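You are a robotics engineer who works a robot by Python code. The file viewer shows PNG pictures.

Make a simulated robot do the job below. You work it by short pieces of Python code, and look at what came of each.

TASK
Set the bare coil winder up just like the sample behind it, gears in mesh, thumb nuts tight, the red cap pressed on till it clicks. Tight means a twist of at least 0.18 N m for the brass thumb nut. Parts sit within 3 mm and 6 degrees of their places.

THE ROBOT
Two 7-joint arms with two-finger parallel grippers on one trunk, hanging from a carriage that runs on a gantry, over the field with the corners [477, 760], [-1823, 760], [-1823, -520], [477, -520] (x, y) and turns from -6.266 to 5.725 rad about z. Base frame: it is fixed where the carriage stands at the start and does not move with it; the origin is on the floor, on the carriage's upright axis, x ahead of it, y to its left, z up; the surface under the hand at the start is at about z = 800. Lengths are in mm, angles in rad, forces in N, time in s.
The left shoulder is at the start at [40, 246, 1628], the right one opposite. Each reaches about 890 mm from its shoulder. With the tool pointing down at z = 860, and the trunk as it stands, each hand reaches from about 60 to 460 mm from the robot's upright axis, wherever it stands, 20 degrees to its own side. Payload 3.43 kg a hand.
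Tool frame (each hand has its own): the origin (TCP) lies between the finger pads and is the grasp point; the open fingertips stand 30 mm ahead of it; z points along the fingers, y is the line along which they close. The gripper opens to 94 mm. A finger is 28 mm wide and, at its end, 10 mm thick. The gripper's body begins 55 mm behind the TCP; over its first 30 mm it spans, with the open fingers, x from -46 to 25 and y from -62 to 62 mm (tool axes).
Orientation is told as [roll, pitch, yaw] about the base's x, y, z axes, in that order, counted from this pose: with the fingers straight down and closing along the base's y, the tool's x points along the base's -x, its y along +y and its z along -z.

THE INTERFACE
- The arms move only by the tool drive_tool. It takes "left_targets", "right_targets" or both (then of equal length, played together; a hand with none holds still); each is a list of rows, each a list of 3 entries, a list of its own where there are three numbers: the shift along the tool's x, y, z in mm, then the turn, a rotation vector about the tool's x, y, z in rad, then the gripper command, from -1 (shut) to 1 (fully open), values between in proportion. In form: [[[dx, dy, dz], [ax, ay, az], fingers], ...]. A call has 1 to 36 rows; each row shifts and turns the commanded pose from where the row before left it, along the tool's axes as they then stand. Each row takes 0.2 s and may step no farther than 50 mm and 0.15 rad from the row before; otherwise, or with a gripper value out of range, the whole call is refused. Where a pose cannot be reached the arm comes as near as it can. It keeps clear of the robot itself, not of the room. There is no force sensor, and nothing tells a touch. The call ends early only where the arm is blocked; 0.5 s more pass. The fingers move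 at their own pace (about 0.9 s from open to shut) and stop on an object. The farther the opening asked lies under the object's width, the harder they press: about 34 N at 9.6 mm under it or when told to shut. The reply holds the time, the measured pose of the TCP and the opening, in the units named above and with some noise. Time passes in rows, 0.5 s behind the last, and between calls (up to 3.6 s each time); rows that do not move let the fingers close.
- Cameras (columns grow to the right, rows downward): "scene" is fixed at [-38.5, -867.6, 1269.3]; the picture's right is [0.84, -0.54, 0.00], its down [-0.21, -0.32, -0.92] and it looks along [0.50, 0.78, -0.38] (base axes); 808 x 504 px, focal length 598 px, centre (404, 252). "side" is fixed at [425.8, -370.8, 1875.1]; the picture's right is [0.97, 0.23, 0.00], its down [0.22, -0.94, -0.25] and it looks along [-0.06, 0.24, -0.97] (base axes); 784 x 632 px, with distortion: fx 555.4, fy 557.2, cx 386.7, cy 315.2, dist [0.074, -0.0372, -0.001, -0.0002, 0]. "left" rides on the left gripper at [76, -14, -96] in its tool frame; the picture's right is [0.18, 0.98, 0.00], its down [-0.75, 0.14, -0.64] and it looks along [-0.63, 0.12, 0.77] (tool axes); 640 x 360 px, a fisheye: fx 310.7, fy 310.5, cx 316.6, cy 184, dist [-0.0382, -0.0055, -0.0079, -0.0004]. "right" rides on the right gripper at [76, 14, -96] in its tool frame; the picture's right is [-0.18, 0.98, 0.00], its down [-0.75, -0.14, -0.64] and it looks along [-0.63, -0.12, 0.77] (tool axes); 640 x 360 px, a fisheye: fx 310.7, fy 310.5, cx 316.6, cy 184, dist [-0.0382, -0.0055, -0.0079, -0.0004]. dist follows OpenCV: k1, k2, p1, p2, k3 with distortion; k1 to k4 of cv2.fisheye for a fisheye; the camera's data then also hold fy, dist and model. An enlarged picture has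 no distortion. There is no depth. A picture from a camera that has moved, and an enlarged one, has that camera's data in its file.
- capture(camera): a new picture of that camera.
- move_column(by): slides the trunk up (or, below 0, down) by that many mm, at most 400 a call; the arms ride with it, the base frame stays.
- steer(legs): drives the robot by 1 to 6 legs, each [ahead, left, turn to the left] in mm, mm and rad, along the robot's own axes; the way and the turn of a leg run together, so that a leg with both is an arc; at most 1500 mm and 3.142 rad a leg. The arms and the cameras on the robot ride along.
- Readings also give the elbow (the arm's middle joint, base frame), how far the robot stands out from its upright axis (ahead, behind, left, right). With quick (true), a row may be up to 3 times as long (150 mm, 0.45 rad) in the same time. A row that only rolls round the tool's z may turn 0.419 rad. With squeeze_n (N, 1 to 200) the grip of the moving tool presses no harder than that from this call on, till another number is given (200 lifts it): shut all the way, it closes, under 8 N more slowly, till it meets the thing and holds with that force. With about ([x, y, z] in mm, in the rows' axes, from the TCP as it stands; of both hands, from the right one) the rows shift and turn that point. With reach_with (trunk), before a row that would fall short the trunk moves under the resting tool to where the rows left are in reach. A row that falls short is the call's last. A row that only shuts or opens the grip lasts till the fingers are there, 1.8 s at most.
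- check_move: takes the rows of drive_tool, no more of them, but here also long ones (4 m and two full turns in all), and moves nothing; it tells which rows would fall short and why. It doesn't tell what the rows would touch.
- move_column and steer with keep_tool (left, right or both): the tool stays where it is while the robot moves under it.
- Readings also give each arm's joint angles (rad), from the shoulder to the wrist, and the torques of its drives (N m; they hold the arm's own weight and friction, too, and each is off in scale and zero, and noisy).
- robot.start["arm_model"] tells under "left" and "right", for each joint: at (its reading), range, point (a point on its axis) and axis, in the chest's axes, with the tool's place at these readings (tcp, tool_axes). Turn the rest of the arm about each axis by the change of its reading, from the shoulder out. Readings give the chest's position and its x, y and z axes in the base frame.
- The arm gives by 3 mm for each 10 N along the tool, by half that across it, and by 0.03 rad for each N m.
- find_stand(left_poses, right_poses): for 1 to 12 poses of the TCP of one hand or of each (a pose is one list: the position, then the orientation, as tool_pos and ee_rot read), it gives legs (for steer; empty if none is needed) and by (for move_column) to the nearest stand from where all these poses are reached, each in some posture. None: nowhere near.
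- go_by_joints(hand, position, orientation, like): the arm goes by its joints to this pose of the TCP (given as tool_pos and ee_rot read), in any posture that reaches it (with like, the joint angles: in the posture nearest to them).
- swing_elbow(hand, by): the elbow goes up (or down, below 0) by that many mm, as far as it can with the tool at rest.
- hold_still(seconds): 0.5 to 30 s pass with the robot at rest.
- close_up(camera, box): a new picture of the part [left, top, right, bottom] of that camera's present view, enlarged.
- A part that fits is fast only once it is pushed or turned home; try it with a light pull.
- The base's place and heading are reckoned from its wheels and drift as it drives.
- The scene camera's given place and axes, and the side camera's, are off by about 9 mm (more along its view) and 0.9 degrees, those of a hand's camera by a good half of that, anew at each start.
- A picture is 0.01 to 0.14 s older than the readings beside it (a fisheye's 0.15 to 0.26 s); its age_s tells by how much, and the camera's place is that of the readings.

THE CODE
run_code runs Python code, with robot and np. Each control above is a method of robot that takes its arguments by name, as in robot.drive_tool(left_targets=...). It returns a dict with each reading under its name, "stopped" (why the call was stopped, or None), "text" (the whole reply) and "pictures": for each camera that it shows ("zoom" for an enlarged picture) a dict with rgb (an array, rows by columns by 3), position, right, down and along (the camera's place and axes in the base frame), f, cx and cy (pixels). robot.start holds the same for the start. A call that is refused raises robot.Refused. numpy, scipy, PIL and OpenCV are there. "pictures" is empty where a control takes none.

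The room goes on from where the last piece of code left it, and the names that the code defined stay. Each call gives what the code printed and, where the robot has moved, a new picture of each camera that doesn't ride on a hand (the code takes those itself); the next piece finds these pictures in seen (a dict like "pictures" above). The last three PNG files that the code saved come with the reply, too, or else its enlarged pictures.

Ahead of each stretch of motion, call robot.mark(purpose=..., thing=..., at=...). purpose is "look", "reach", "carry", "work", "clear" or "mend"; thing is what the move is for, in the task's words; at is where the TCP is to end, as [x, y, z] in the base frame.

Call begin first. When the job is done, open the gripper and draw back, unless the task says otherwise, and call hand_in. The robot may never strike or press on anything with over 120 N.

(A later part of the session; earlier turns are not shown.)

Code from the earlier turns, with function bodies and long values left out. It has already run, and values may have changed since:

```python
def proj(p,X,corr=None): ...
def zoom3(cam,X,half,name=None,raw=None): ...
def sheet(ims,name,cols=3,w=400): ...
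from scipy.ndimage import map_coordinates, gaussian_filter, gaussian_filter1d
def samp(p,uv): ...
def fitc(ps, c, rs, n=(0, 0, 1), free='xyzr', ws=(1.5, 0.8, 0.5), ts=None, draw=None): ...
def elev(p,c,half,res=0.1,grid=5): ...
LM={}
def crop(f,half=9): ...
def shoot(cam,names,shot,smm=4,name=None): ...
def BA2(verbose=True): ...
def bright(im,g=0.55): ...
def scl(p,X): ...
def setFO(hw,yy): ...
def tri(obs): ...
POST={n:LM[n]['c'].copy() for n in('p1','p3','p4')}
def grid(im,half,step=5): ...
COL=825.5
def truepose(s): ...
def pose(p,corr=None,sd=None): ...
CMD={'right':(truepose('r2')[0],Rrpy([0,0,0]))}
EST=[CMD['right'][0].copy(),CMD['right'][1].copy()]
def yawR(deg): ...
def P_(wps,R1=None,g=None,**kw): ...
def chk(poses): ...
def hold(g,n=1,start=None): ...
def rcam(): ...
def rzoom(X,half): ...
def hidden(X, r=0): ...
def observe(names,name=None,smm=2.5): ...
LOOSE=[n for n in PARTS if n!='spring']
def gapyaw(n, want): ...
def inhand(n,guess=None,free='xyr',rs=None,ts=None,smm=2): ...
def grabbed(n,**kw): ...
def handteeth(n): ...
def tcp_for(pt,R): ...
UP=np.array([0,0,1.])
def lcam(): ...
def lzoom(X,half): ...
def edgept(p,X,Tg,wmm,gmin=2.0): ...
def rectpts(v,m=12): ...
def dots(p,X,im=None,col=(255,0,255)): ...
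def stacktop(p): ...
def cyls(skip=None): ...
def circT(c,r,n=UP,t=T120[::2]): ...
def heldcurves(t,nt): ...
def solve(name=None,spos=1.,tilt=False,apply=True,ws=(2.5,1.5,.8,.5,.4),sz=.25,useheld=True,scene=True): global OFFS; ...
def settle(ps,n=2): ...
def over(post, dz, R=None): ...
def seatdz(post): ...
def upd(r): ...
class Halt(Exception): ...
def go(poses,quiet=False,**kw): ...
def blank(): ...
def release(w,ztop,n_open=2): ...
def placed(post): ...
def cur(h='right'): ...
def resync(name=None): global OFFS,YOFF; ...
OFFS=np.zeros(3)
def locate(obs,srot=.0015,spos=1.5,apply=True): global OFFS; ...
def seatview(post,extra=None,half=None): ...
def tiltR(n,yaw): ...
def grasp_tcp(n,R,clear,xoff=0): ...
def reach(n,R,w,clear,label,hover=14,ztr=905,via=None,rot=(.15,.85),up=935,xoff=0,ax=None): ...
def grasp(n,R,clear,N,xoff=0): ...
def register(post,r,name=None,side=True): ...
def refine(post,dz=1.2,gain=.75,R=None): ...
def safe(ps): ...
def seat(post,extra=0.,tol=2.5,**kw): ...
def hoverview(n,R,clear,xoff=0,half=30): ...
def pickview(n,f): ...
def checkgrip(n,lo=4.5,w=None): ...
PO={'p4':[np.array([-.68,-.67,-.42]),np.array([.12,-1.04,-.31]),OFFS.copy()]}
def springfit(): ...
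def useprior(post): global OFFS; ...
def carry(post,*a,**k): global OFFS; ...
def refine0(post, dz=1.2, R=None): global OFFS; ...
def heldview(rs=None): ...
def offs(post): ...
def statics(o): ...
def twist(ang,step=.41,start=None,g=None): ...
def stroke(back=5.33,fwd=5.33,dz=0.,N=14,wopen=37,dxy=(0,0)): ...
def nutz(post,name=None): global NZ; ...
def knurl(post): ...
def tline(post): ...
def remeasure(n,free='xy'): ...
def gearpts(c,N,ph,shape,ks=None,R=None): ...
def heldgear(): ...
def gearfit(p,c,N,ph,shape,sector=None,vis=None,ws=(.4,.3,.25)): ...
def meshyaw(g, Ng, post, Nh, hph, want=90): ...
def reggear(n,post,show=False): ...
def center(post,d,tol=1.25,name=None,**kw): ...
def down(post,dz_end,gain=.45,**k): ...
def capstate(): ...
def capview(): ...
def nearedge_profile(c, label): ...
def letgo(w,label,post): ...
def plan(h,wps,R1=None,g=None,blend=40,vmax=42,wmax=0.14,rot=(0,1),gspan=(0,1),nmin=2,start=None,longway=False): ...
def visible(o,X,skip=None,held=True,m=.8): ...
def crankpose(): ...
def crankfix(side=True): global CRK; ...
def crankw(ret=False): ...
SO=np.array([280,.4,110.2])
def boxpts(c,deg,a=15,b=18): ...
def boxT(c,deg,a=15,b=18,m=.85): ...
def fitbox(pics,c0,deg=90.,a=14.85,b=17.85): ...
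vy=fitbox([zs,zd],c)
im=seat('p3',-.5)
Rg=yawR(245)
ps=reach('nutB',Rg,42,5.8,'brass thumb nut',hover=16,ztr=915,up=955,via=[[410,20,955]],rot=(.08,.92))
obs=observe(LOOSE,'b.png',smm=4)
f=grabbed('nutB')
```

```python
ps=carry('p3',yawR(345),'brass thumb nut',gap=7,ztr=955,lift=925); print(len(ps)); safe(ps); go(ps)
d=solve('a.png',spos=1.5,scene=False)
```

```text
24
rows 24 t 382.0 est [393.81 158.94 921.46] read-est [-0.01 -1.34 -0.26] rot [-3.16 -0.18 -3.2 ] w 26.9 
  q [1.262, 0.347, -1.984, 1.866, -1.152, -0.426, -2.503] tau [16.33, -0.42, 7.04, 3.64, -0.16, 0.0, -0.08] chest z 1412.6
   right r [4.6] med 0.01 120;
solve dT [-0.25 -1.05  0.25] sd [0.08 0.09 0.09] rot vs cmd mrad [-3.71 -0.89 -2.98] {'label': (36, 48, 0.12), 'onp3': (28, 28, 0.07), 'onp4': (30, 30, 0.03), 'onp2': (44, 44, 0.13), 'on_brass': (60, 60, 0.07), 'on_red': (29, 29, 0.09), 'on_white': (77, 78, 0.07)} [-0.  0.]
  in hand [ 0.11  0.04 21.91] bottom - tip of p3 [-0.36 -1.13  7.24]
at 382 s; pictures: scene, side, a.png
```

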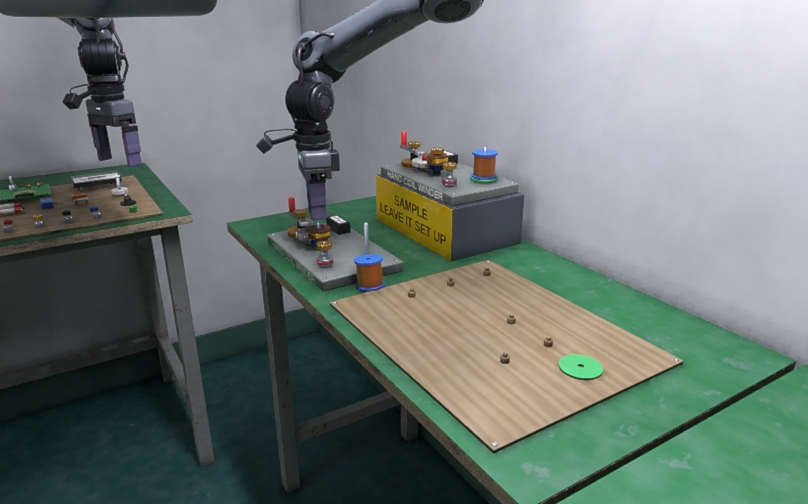

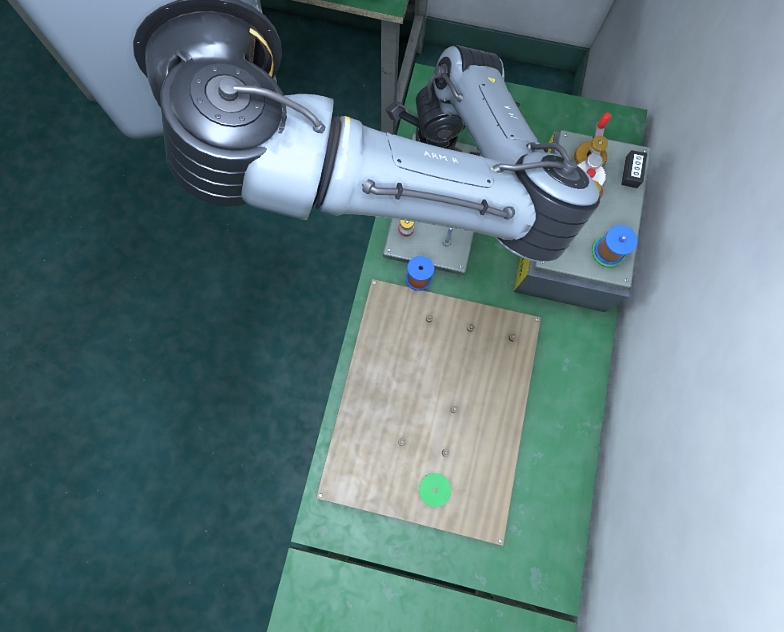

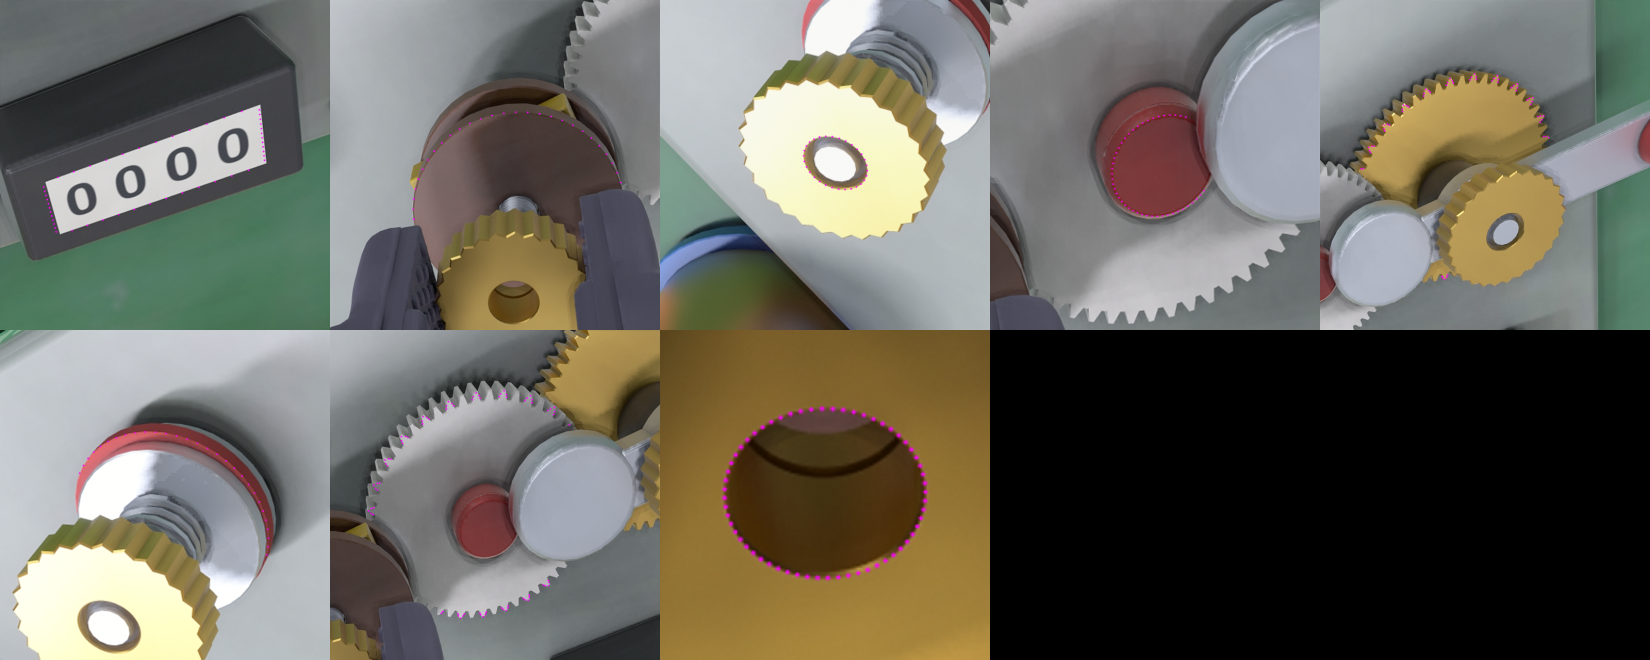

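```python
go(refine('p3',1.2,.7)); d=solve(None,spos=1.2,sz=.2,scene=False); d=center('p3',d,tol=.9,scene=False)
go(settle(down('p3',-10.0),2))
d=solve('a.png',spos=1.5,sz=.4,scene=False,apply=False); print(EST[0])
```

```text
rows 5 t 383.1 est [393.82 158.68 915.67] read-est [0.58 1.42 0.73] rot [-3.16 -0.19 -1.2 ] w 26.9 
  q [1.253, 0.344, -1.99, 1.85, -1.141, -0.428, -2.517] tau [16.66, -1.04, 7.19, 3.34, -0.09, 0.07, -0.05] chest z 1412.6
   right r [4.61] med 0.008 120;
solve dT [-0.25 -0.24  0.44] sd [0.07 0.09 0.08] rot vs cmd mrad [-3.55 -1.02 -1.74] {'label': (38, 48, 0.13), 'onp3': (24, 24, 0.05), 'onp4': (30, 30, 0.03), 'onp2': (44, 44, 0.13), 'on_brass': (62, 62, 0.05), 'on_red': (29, 29, 0.08), 'on_white': (79, 79, 0.07)} [-0.  0.]
  in hand [ 0.11  0.04 21.91] bottom - tip of p3 [-0.35 -0.57  1.64]
rows 7 t 384.6 est [393.72 158.69 904.47] read-est [1.88 2.11 2.33] rot [-4.12  0.08 -3.2 ] w 26.7 
  q [1.237, 0.337, -1.998, 1.82, -1.121, -0.431, -2.539] tau [16.37, -0.81, 7.05, 2.43, 0.27, -0.31, -0.08] chest z 1412.6
   right r [4.58] med 0.013 120;
solve dT [0.83 0.1  1.77] sd [0.07 0.08 0.08] rot vs cmd mrad [-4.97 -0.32 -2.36] {'label': (36, 48, 0.08), 'onp3': (20, 20, 0.03), 'onp4': (30, 30, 0.01), 'onp2': (44, 44, 0.13), 'on_brass': (62, 62, 0.06), 'on_red': (29, 29, 0.1), 'on_white': (79, 80, 0.07)} [0.   0.01]
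  in hand [ 0.6   0.02 21.95] bottom - tip of p3 [ 0.13 -0.16 -8.28]
[394.55 158.79 906.22]
at 385 s; pictures: scene, side, a.png
```

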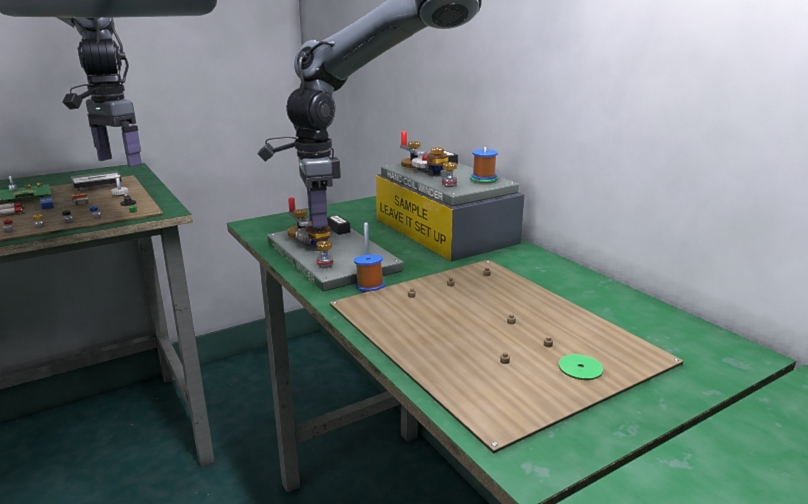

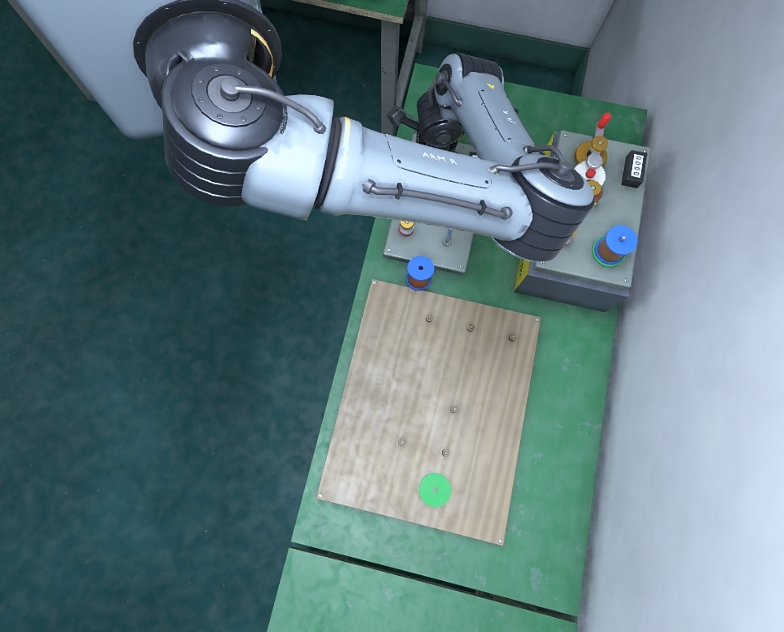

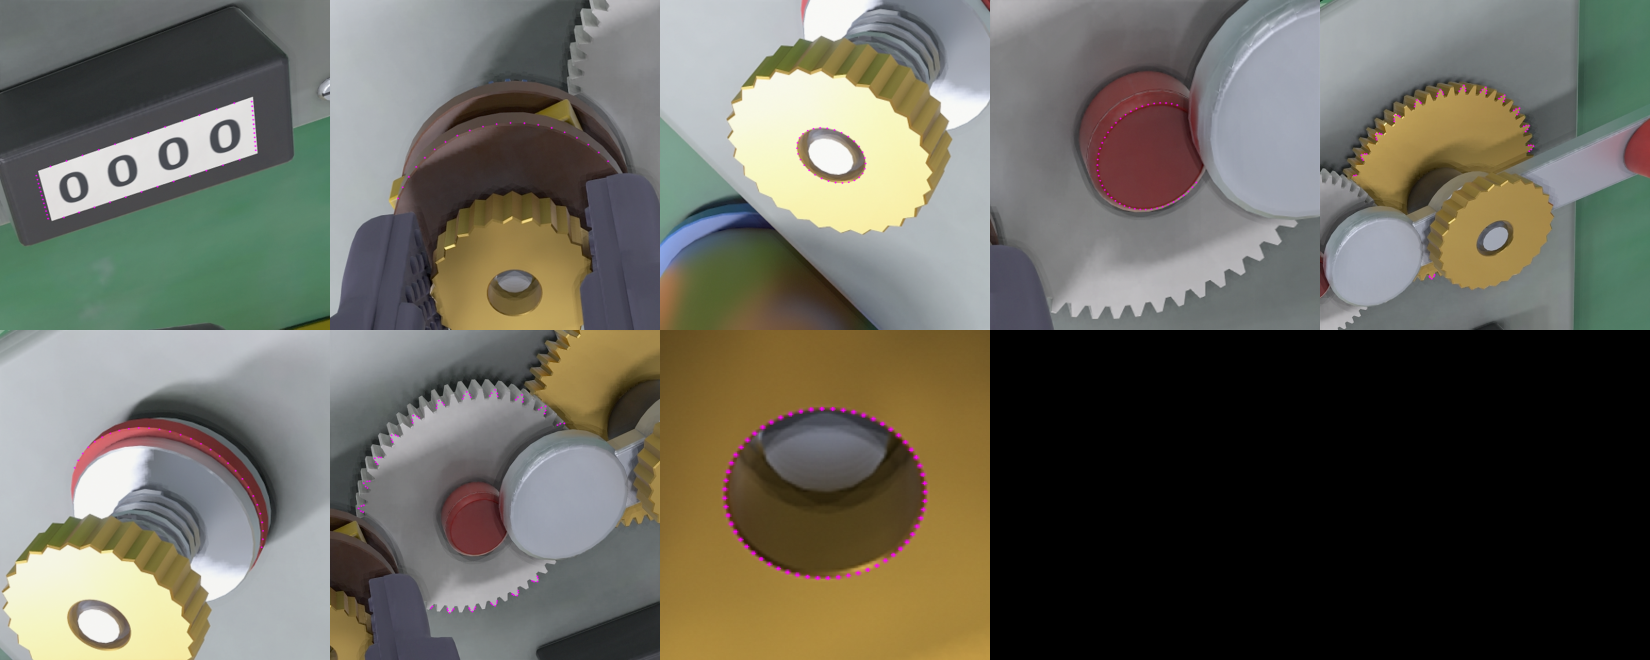

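```python
robot.mark(purpose='work',thing='brass thumb nut',at=[393.9,158.9,903.5])
NZ=POST['p3'][2]+3.8
ps=settle(twist(5.33),1); safe(ps); go(ps)
im=nutz('p3'); tline('p3')
zs=zoom3('scene',np.r_[POST['p3'][:2],868],36)
sheet([im,bright(zs['rgb'],.7)],'a.png',2,700)
```

```text
rows 14 t 387.7 est [393.72 158.69 904.47] read-est [ 0.48 -0.19  0.13] rot [-1.27  1.54 -4.39] w 26.6 
  q [1.026, 0.407, -1.728, 1.791, -1.304, -0.567, 2.686] tau [15.1, -0.42, 7.0, 4.09, -0.06, -0.01, -0.07] chest z 1412.4
nut top above tip 3.78 med 0.035 tau7 -0.07
  tau7 -0.07 q7 2.686 lag mrad -4.4 w 26.6 knurl (np.float64(5.67), np.float64(0.015))
at 388 s; pictures: scene, side, a.png
```

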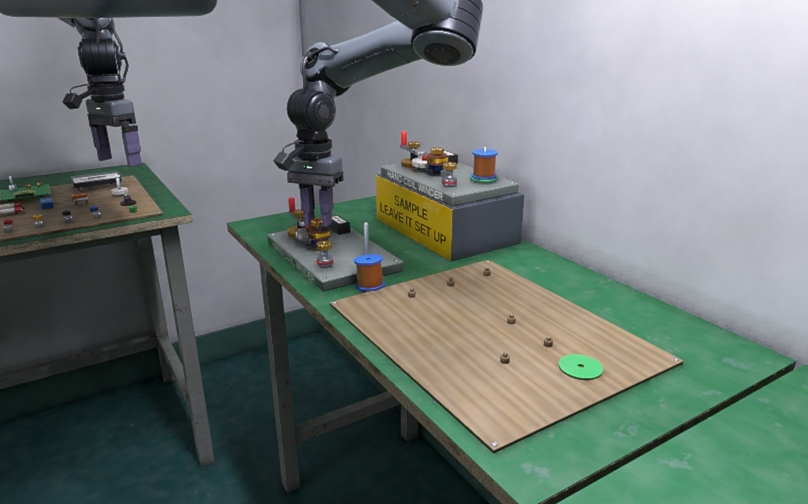

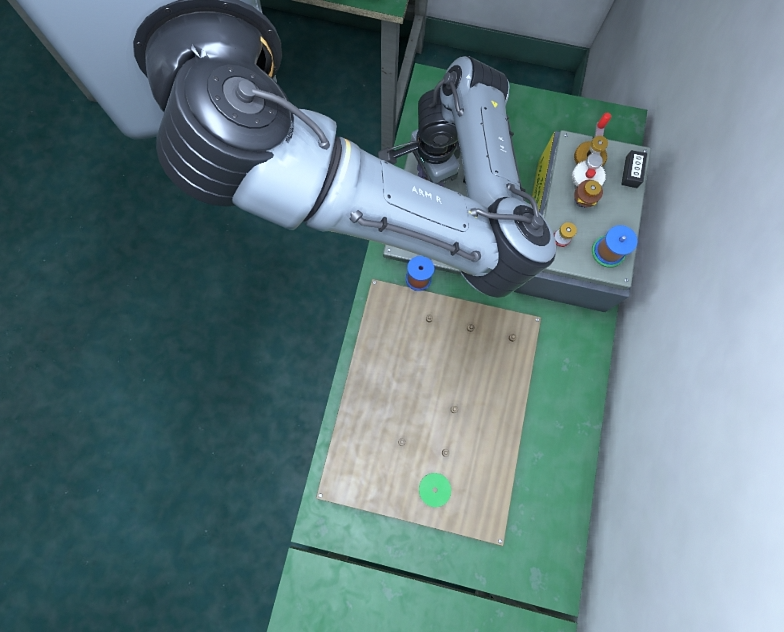

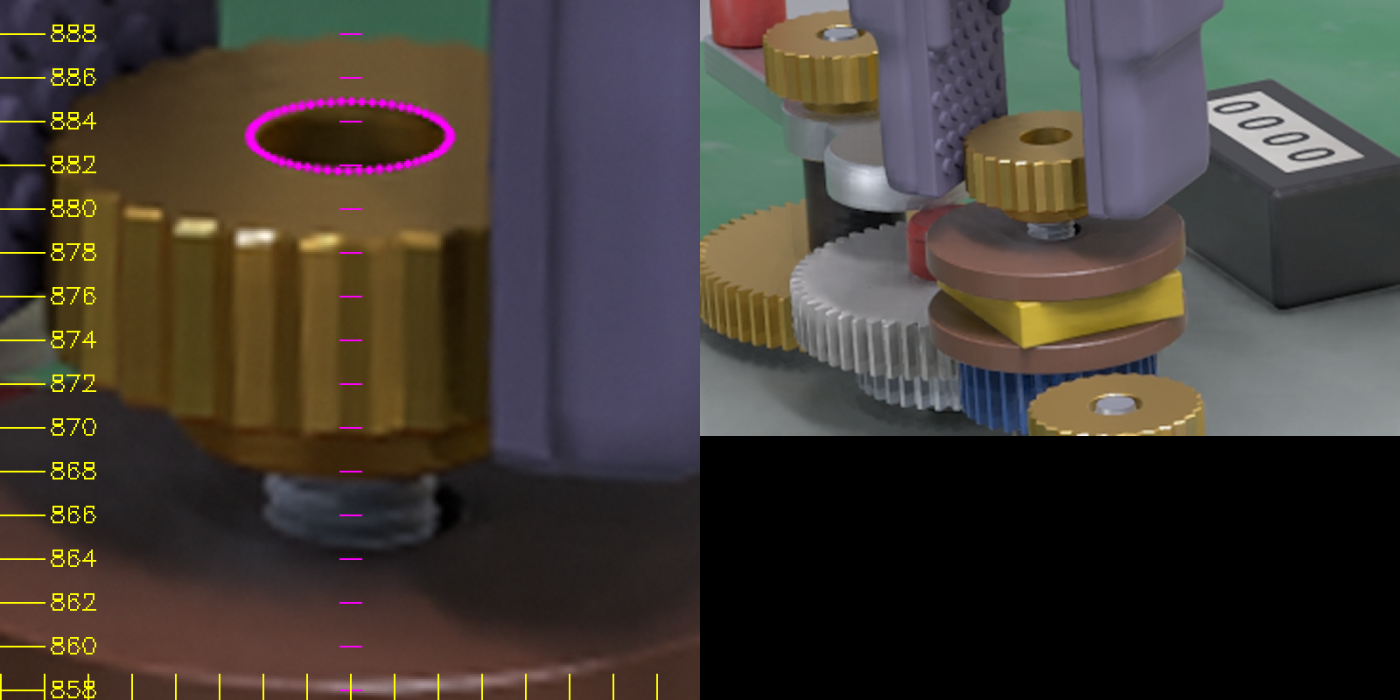

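```python
for i in range(3):
    z0=NZ; stroke(wopen=37,dz=-.7 if i==1 else 0.); NZ-=1.05
    im=nutz('p3'); tq=tline('p3')
    assert .7<z0-NZ<1.4 and tq<.1
zs=zoom3('scene',np.r_[POST['p3'][:2],868],36)
sheet([im,bright(zs['rgb'],.7)],'a.png',2,700)
```

```text
rows 29 t 395.8 est [393.72 158.69 904.47] read-est [ 1.68  0.41 -0.97] rot [-1.54 -1.27 -3.39] w 26.6 
  q [1.031, 0.405, -1.742, 1.785, -1.288, -0.564, 2.679] tau [17.19, -0.97, 8.16, 6.06, -0.27, 0.23, -0.09] chest z 1414.9
nut top above tip 2.75 med 0.057 tau7 -0.09
  tau7 -0.09 q7 2.679 lag mrad -3.4 w 26.6 knurl (np.float64(1.84), np.float64(0.03))
rows 30 t 403.8 est [393.72 158.69 903.77] read-est [1.58 0.91 1.43] rot [-4.36 -1.   -5.38] w 26.7 
  q [1.045, 0.398, -1.754, 1.785, -1.288, -0.555, 2.693] tau [16.5, -0.71, 7.61, 4.93, -0.21, 0.08, -0.1] chest z 1414.5
nut top above tip 1.69 med 0.055 tau7 -0.1
  tau7 -0.1 q7 2.693 lag mrad -5.4 w 26.7 knurl (np.float64(-2.12), np.float64(0.017))
rows 29 t 411.7 est [393.72 158.69 903.77] read-est [1.78 0.91 1.43] rot [-4.08  1.82 -8.38] w 26.6 
  q [1.061, 0.398, -1.773, 1.791, -1.272, -0.543, 2.7] tau [16.1, -0.93, 7.88, 4.46, -0.15, 0.01, -0.06] chest z 1412.2
nut top above tip 0.64 med 0.059 tau7 -0.06
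  tau7 -0.06 q7 2.7 lag mrad -8.4 w 26.6 knurl (np.float64(6.43), np.float64(0.017))
at 412 s; pictures: scene, side, a.png
```

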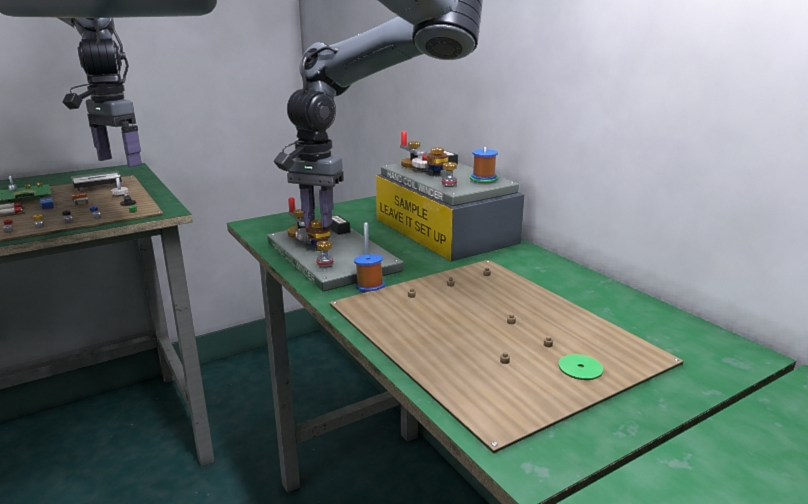

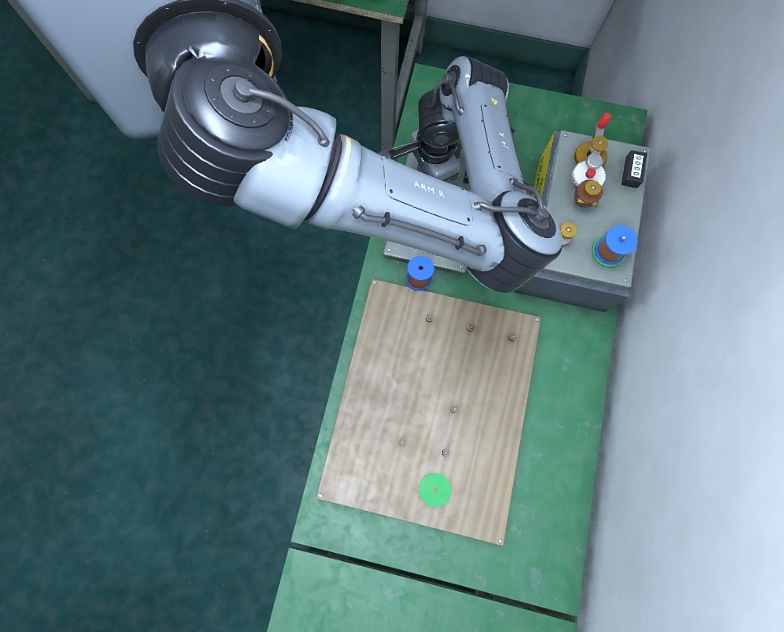

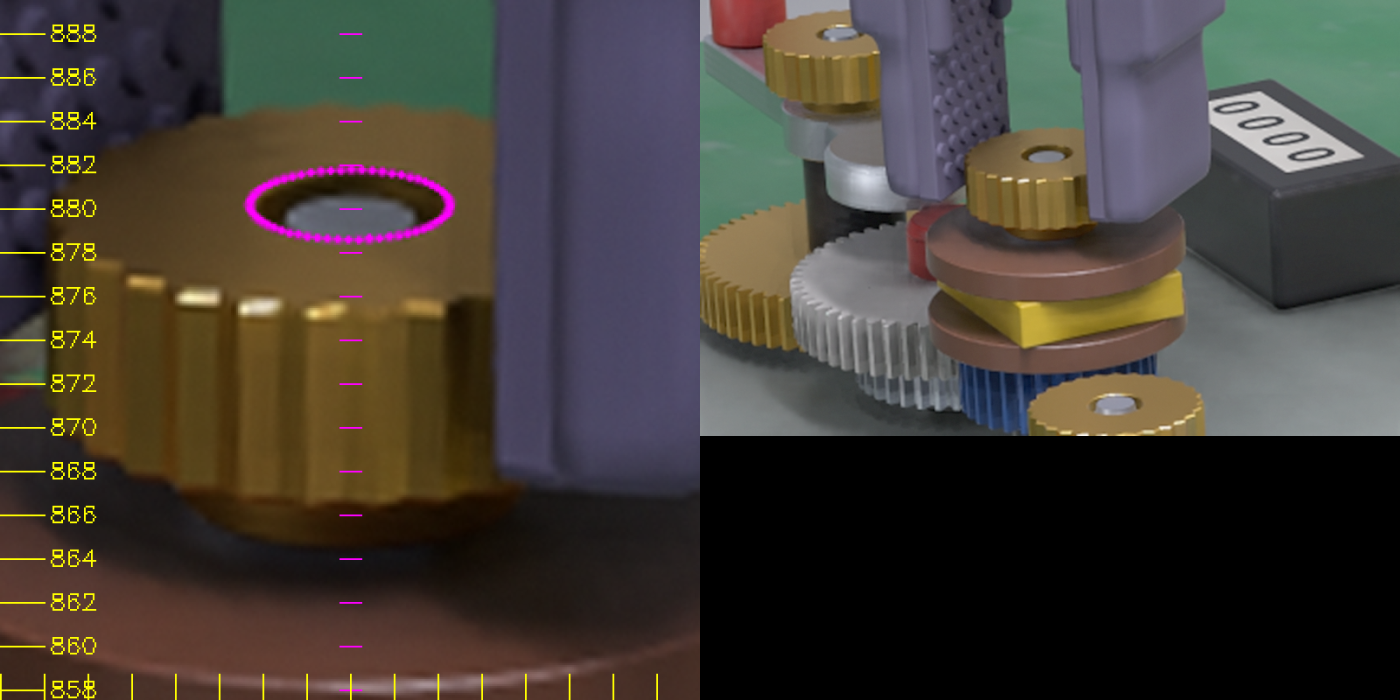

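```python
def formerview():
    cc=vy[:3]-[0,0,7.8]; z=zoom3('scene',vy[:3]-[0,0,4],24); im=elev(z,np.r_[POST['p3'][:2],852.5],26,.05,5)
    o,_=pose(z); dd=np.r_[POST['p3'][:2]-o[:2],0]; dd/=np.linalg.norm(dd); ex=np.array([dd[1],-dd[0],0])
    k=vy[:3]+[-15,-18,-5.5]; s=np.arange(-5,5,.02); v=samp(z,proj(z,k+s[:,None]*ex)).sum(1); g=gaussian_filter1d(v,12,order=1); i=np.argmax(np.abs(g[30:-30]))+30
    print('  former corner',round(s[i],2),'mm  ->',round(np.degrees(s[i]/23.0),1),'deg'); return bright(z['rgb'],.7),np.degrees(s[i]/23.0)
im0,h0=formerview()
stroke(fwd=3.7,N=34,wopen=37); tot=3.7; tq=tline('p3'); im,h=formerview()
for a in (.3,.25,.2,.2,.2):
    if tq>=.24 or abs(h-h0)>1.5: break
    if tq>.12: a=.15
    go(settle(twist(a),1),quiet=True,squeeze_n=34); tot+=a; print('total',round(tot,2)); tq=tline('p3'); im,h=formerview()
sheet([im0,im],'a.png',2,700)
```

```text
former corner 0.1 mm  -> 0.2 deg
rows 26 t 418.3 est [393.72 158.69 903.77] read-est [0.38 2.01 0.43] rot [ 0.84  3.51 -6.38] w 26.4 
  q [1.072, 0.396, -1.785, 1.792, -1.262, -0.534, 1.07] tau [17.08, -0.08, 7.56, 2.66, -0.21, -0.62, -0.03] chest z 1412.7
  tau7 -0.03 q7 1.07 lag mrad -6.4 w 26.4 knurl (np.float64(-0.2), np.float64(0.001))
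  former corner 0.08 mm  -> 0.2 deg
total 4.0
  tau7 -0.05 q7 1.381 lag mrad -7.4 w 26.4 knurl (np.float64(1.04), np.float64(0.0))
  former corner 0.08 mm  -> 0.2 deg
total 4.25
  tau7 -0.14 q7 1.621 lag mrad -2.4 w 26.4 knurl (np.float64(2.77), np.float64(0.003))
  former corner 0.1 mm  -> 0.2 deg
total 4.45
  tau7 0.06 q7 1.824 lag mrad -1.4 w 26.4 knurl (np.float64(-1.82), np.float64(0.005))
  former corner 0.02 mm  -> 0.0 deg
total 4.65
  tau7 0.21 q7 2.004 lag mrad 4.6 w 26.4 knurl (np.float64(-0.08), np.float64(0.003))
  former corner 0.04 mm  -> 0.1 deg
total 4.8
  tau7 0.31 q7 2.176 lag mrad 5.6 w 26.0 knurl (np.float64(5.77), np.float64(0.003))
  former corner 0.06 mm  -> 0.1 deg
at 422 s; pictures: scene, side, a.png
```

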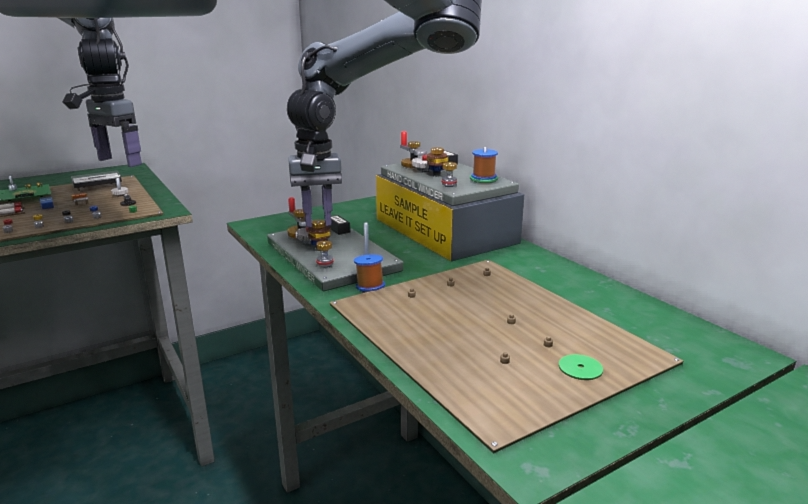

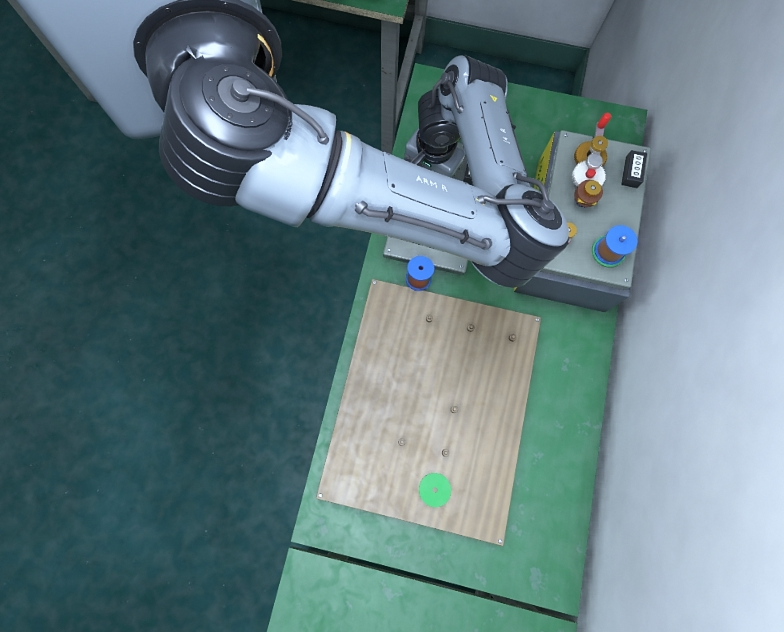

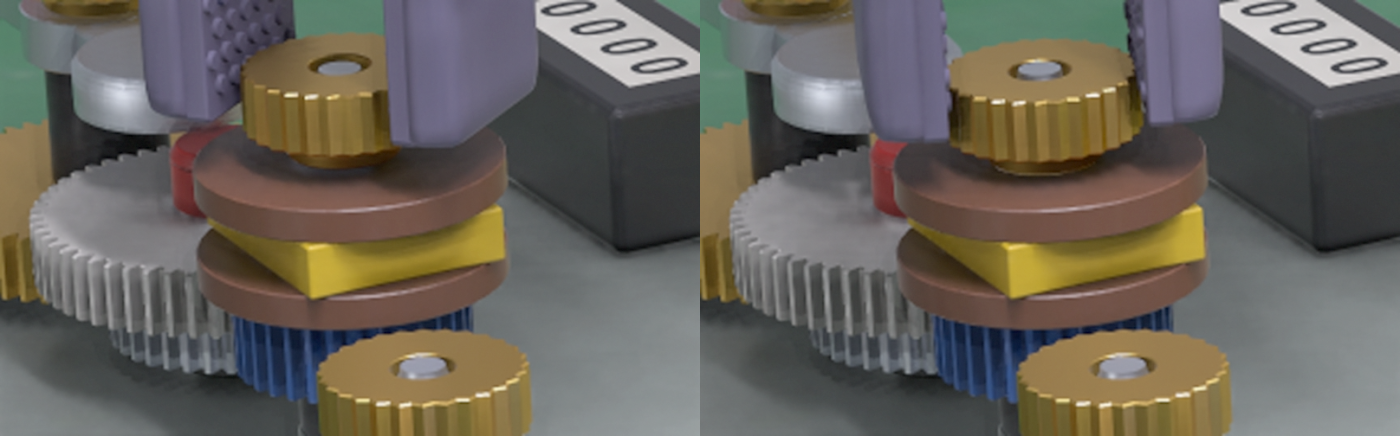

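```python
im=nutz('p3')
Rg=yawR(90)
letgo(38,'brass thumb nut','p3')
ps=reach('green',Rg,74,-.2,'green disc',hover=14,ztr=910,up=960,via=[[420,20,955]]); print(len(ps)); safe(ps)
go(ps)
obs=observe(LOOSE,None,smm=4); locate(obs,spos=2)
zs=zoom3('scene',np.r_[POST['p5'][:2],858]+SO,48); zl=zoom3('scene',LM['spool']['c']-[0,3,26],48); zd=zoom3('side',np.r_[POST['p5'][:2],858]+SO,55)
sheet([hoverview('green',Rg,0,half=46),bright(zs['rgb'],.7),bright(zl['rgb'],.7),zd['rgb']],'a.png',2,800)
```

```text
nut top above tip -0.27 med 0.086 tau7 0.31
22
rows 22 t 426.8 est [ 532.38 -397.05  849.52] read-est [1.82 0.05 2.28] rot [-3.   -3.   -1.79] w 73.6 
  q [1.023, 1.497, -2.136, 1.454, -0.459, 0.061, 0.469] tau [5.08, 9.16, 3.71, -1.16, -0.18, -0.05, -0.03] chest z 1412.5
locate: dT [2.02 1.24 0.76] dR(read) [ 0.02 -0.03 -0.  ] vs cmd [-2.98 -3.03 -1.79] sd [0.19 1.1  1.99] {'green': 0.0}
  true [ 534.39 -395.81  850.27] OFFS [ 1.82 -0.75  2.57]
at 427 s; pictures: scene, side, a.png
```

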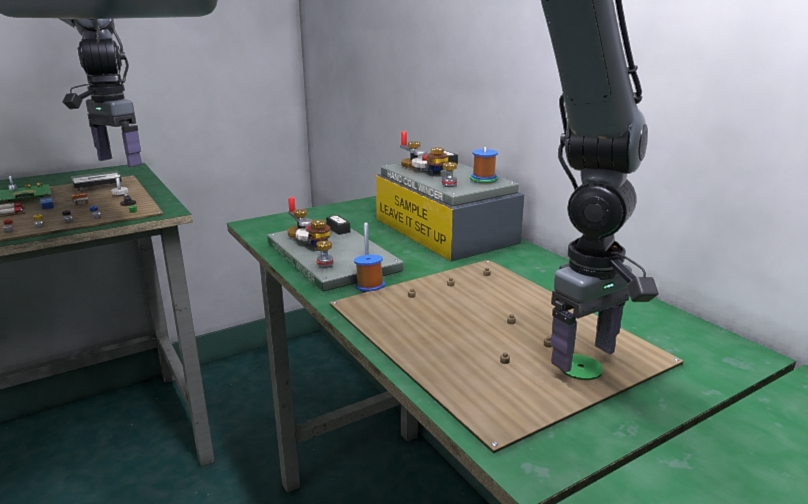

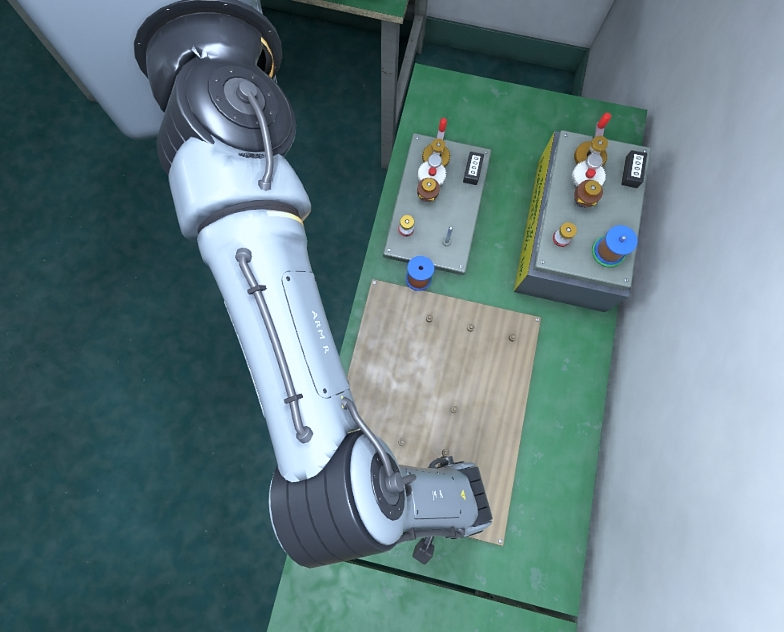

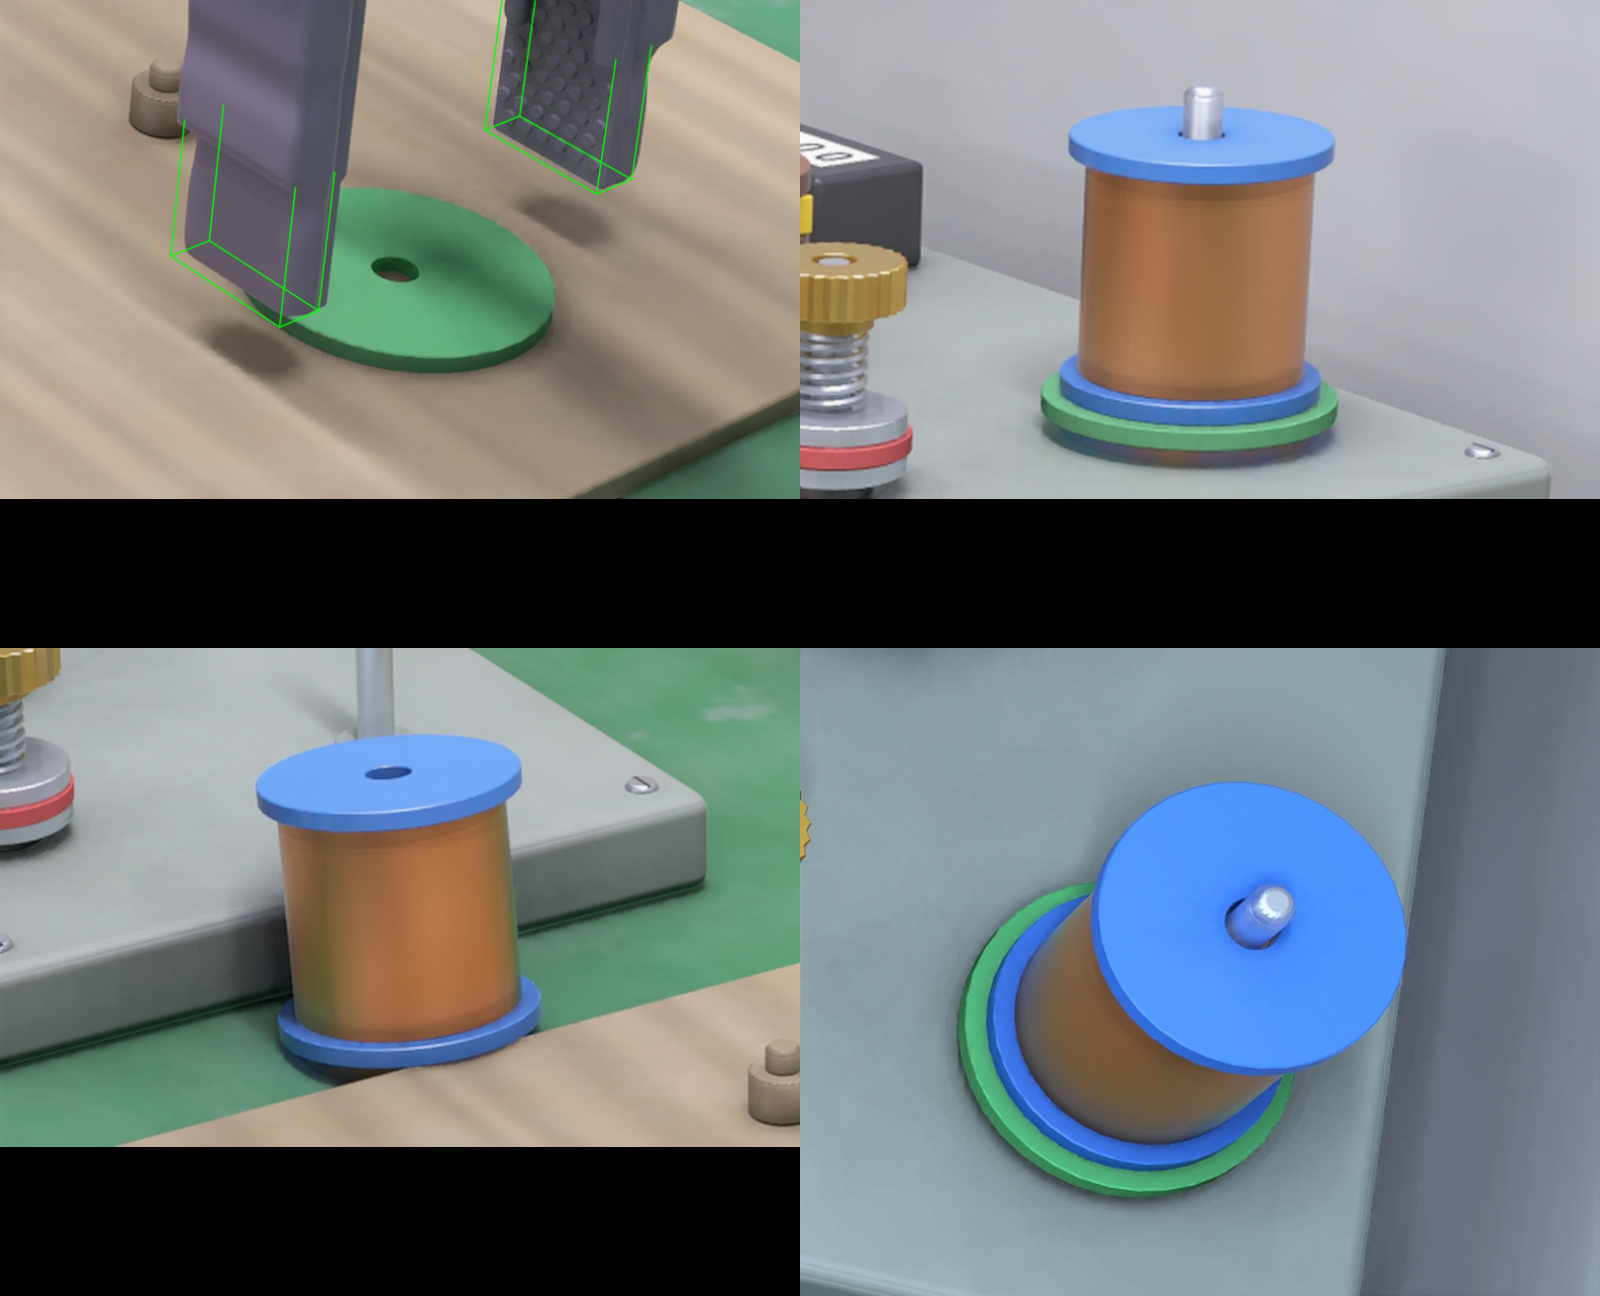

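```python
OFFS=OFFS+np.array([.2,-.6,.8]); EST[0]=CMD['right'][0]+OFFS
grasp('green',Rg,-.3,10); checkgrip('green')
f=grabbed('green')
sheet(pickview('green',f),'a.png',2,750)
```

```text
rows 5 t 429.4 est [ 532.38 -397.05  835.42] read-est [-2.08  0.65  1.18] rot [-2.  -1.  -1.8] w 57.6 
  q [0.981, 1.454, -2.15, 1.417, -0.403, 0.072, 0.494] tau [4.79, 10.36, 2.89, -1.65, -0.14, 0.03, -0.08] chest z 1412.5
locate: dT [0. 0. 0.] dR(read) [0. 0. 0.] vs cmd [-2.  -1.  -1.8] sd [0.4 0.4 0.4] {}
  true [ 532.38 -397.05  835.42] OFFS [ 2.02 -1.35  3.37]
in hand green [ 0.58  0.23 25.7 ] r [29.25  4.49] n [-0.  0. -1.] med 0.032 239
at 429 s; pictures: scene, side, a.png
```

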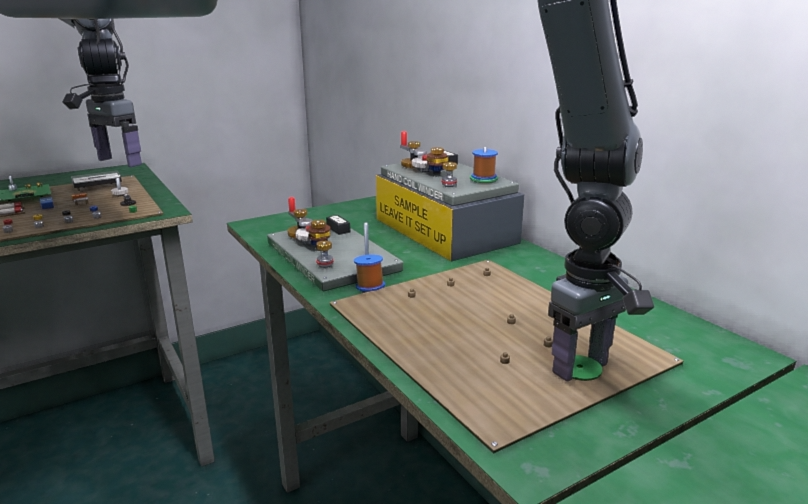

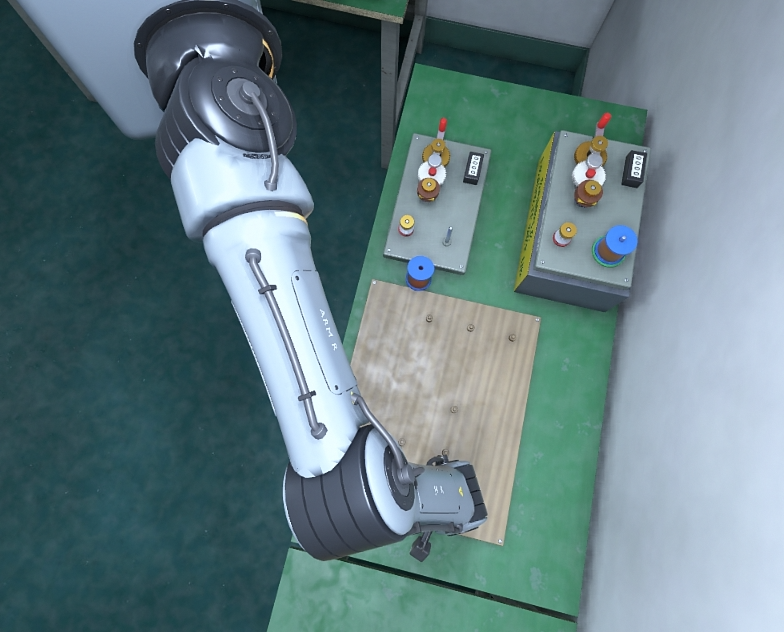

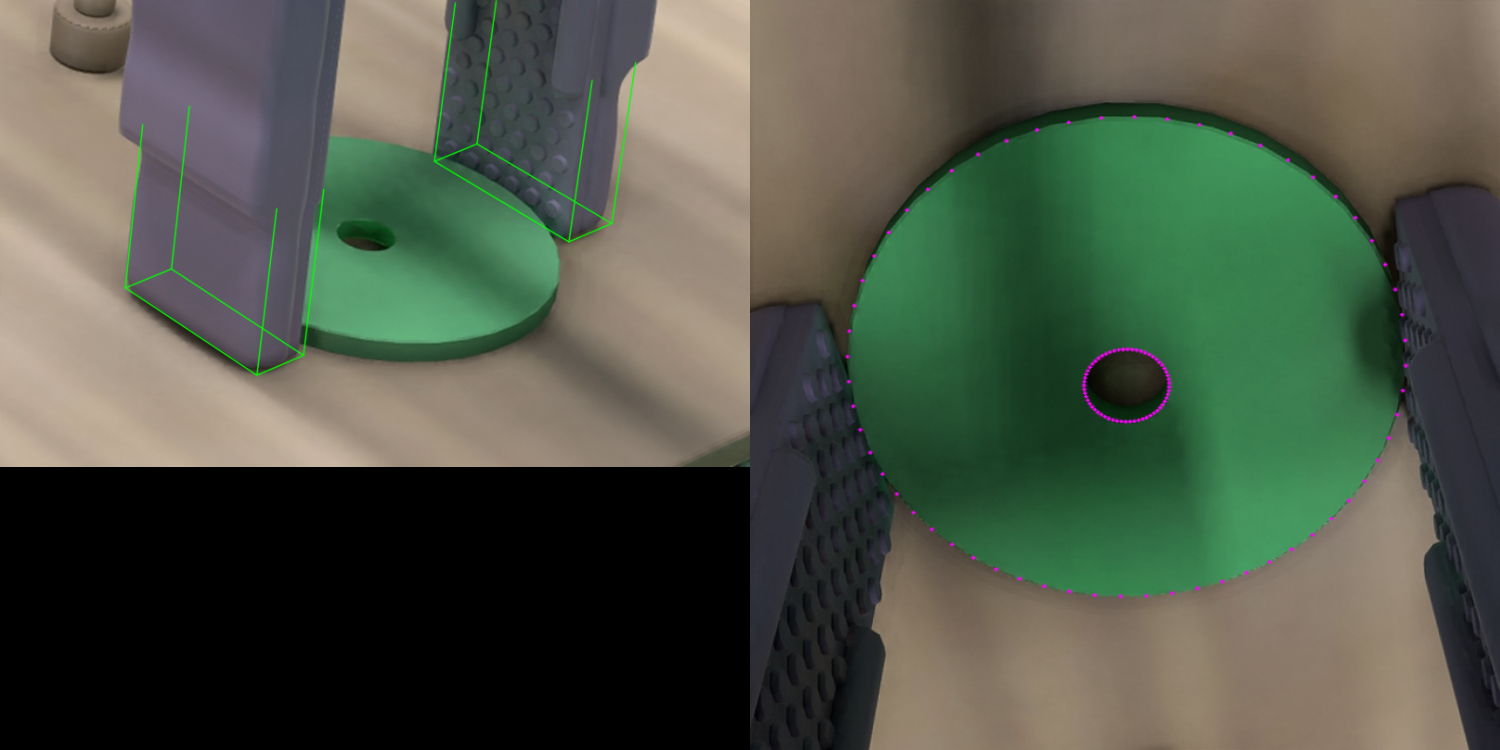

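```python
P5=POST['p5']; pz=[zoom3('scene',P5,20),zoom3('side',P5,30)]
f5=fitc(pz,P5,[2.47],UP,'xyzr',ws=(1.,.6,.4)); print(f5['c']-P5,f5['r'],f5['med'])
C5=np.r_[P5[:2],COL]; pz2=[zoom3('side',C5,30)]
f6=fitc(pz2,C5,[8.75],UP,'xyr',ws=(1.,.6,.4)); print(f6['c']-C5,f6['r'],f6['med'])
fa=register('p3',4.58); fb=register('p1',4.58)
sheet(f5['ims']+f6['ims']+fa['ims']+fb['ims'],'a.png',4,450)
```

```text
[-0.24 -0.74  0.51] [2.47] 0.06502625831748261
[ 0.06 -0.19  0.  ] [8.6] 0.03747698661858613
register nutB [-0.02 -0.16 -0.24] [4.45] 0.042 240
register nutC [-0.08 -0.13 -0.18] [4.42] 0.043 240
at 429 s; pictures: a.png
```

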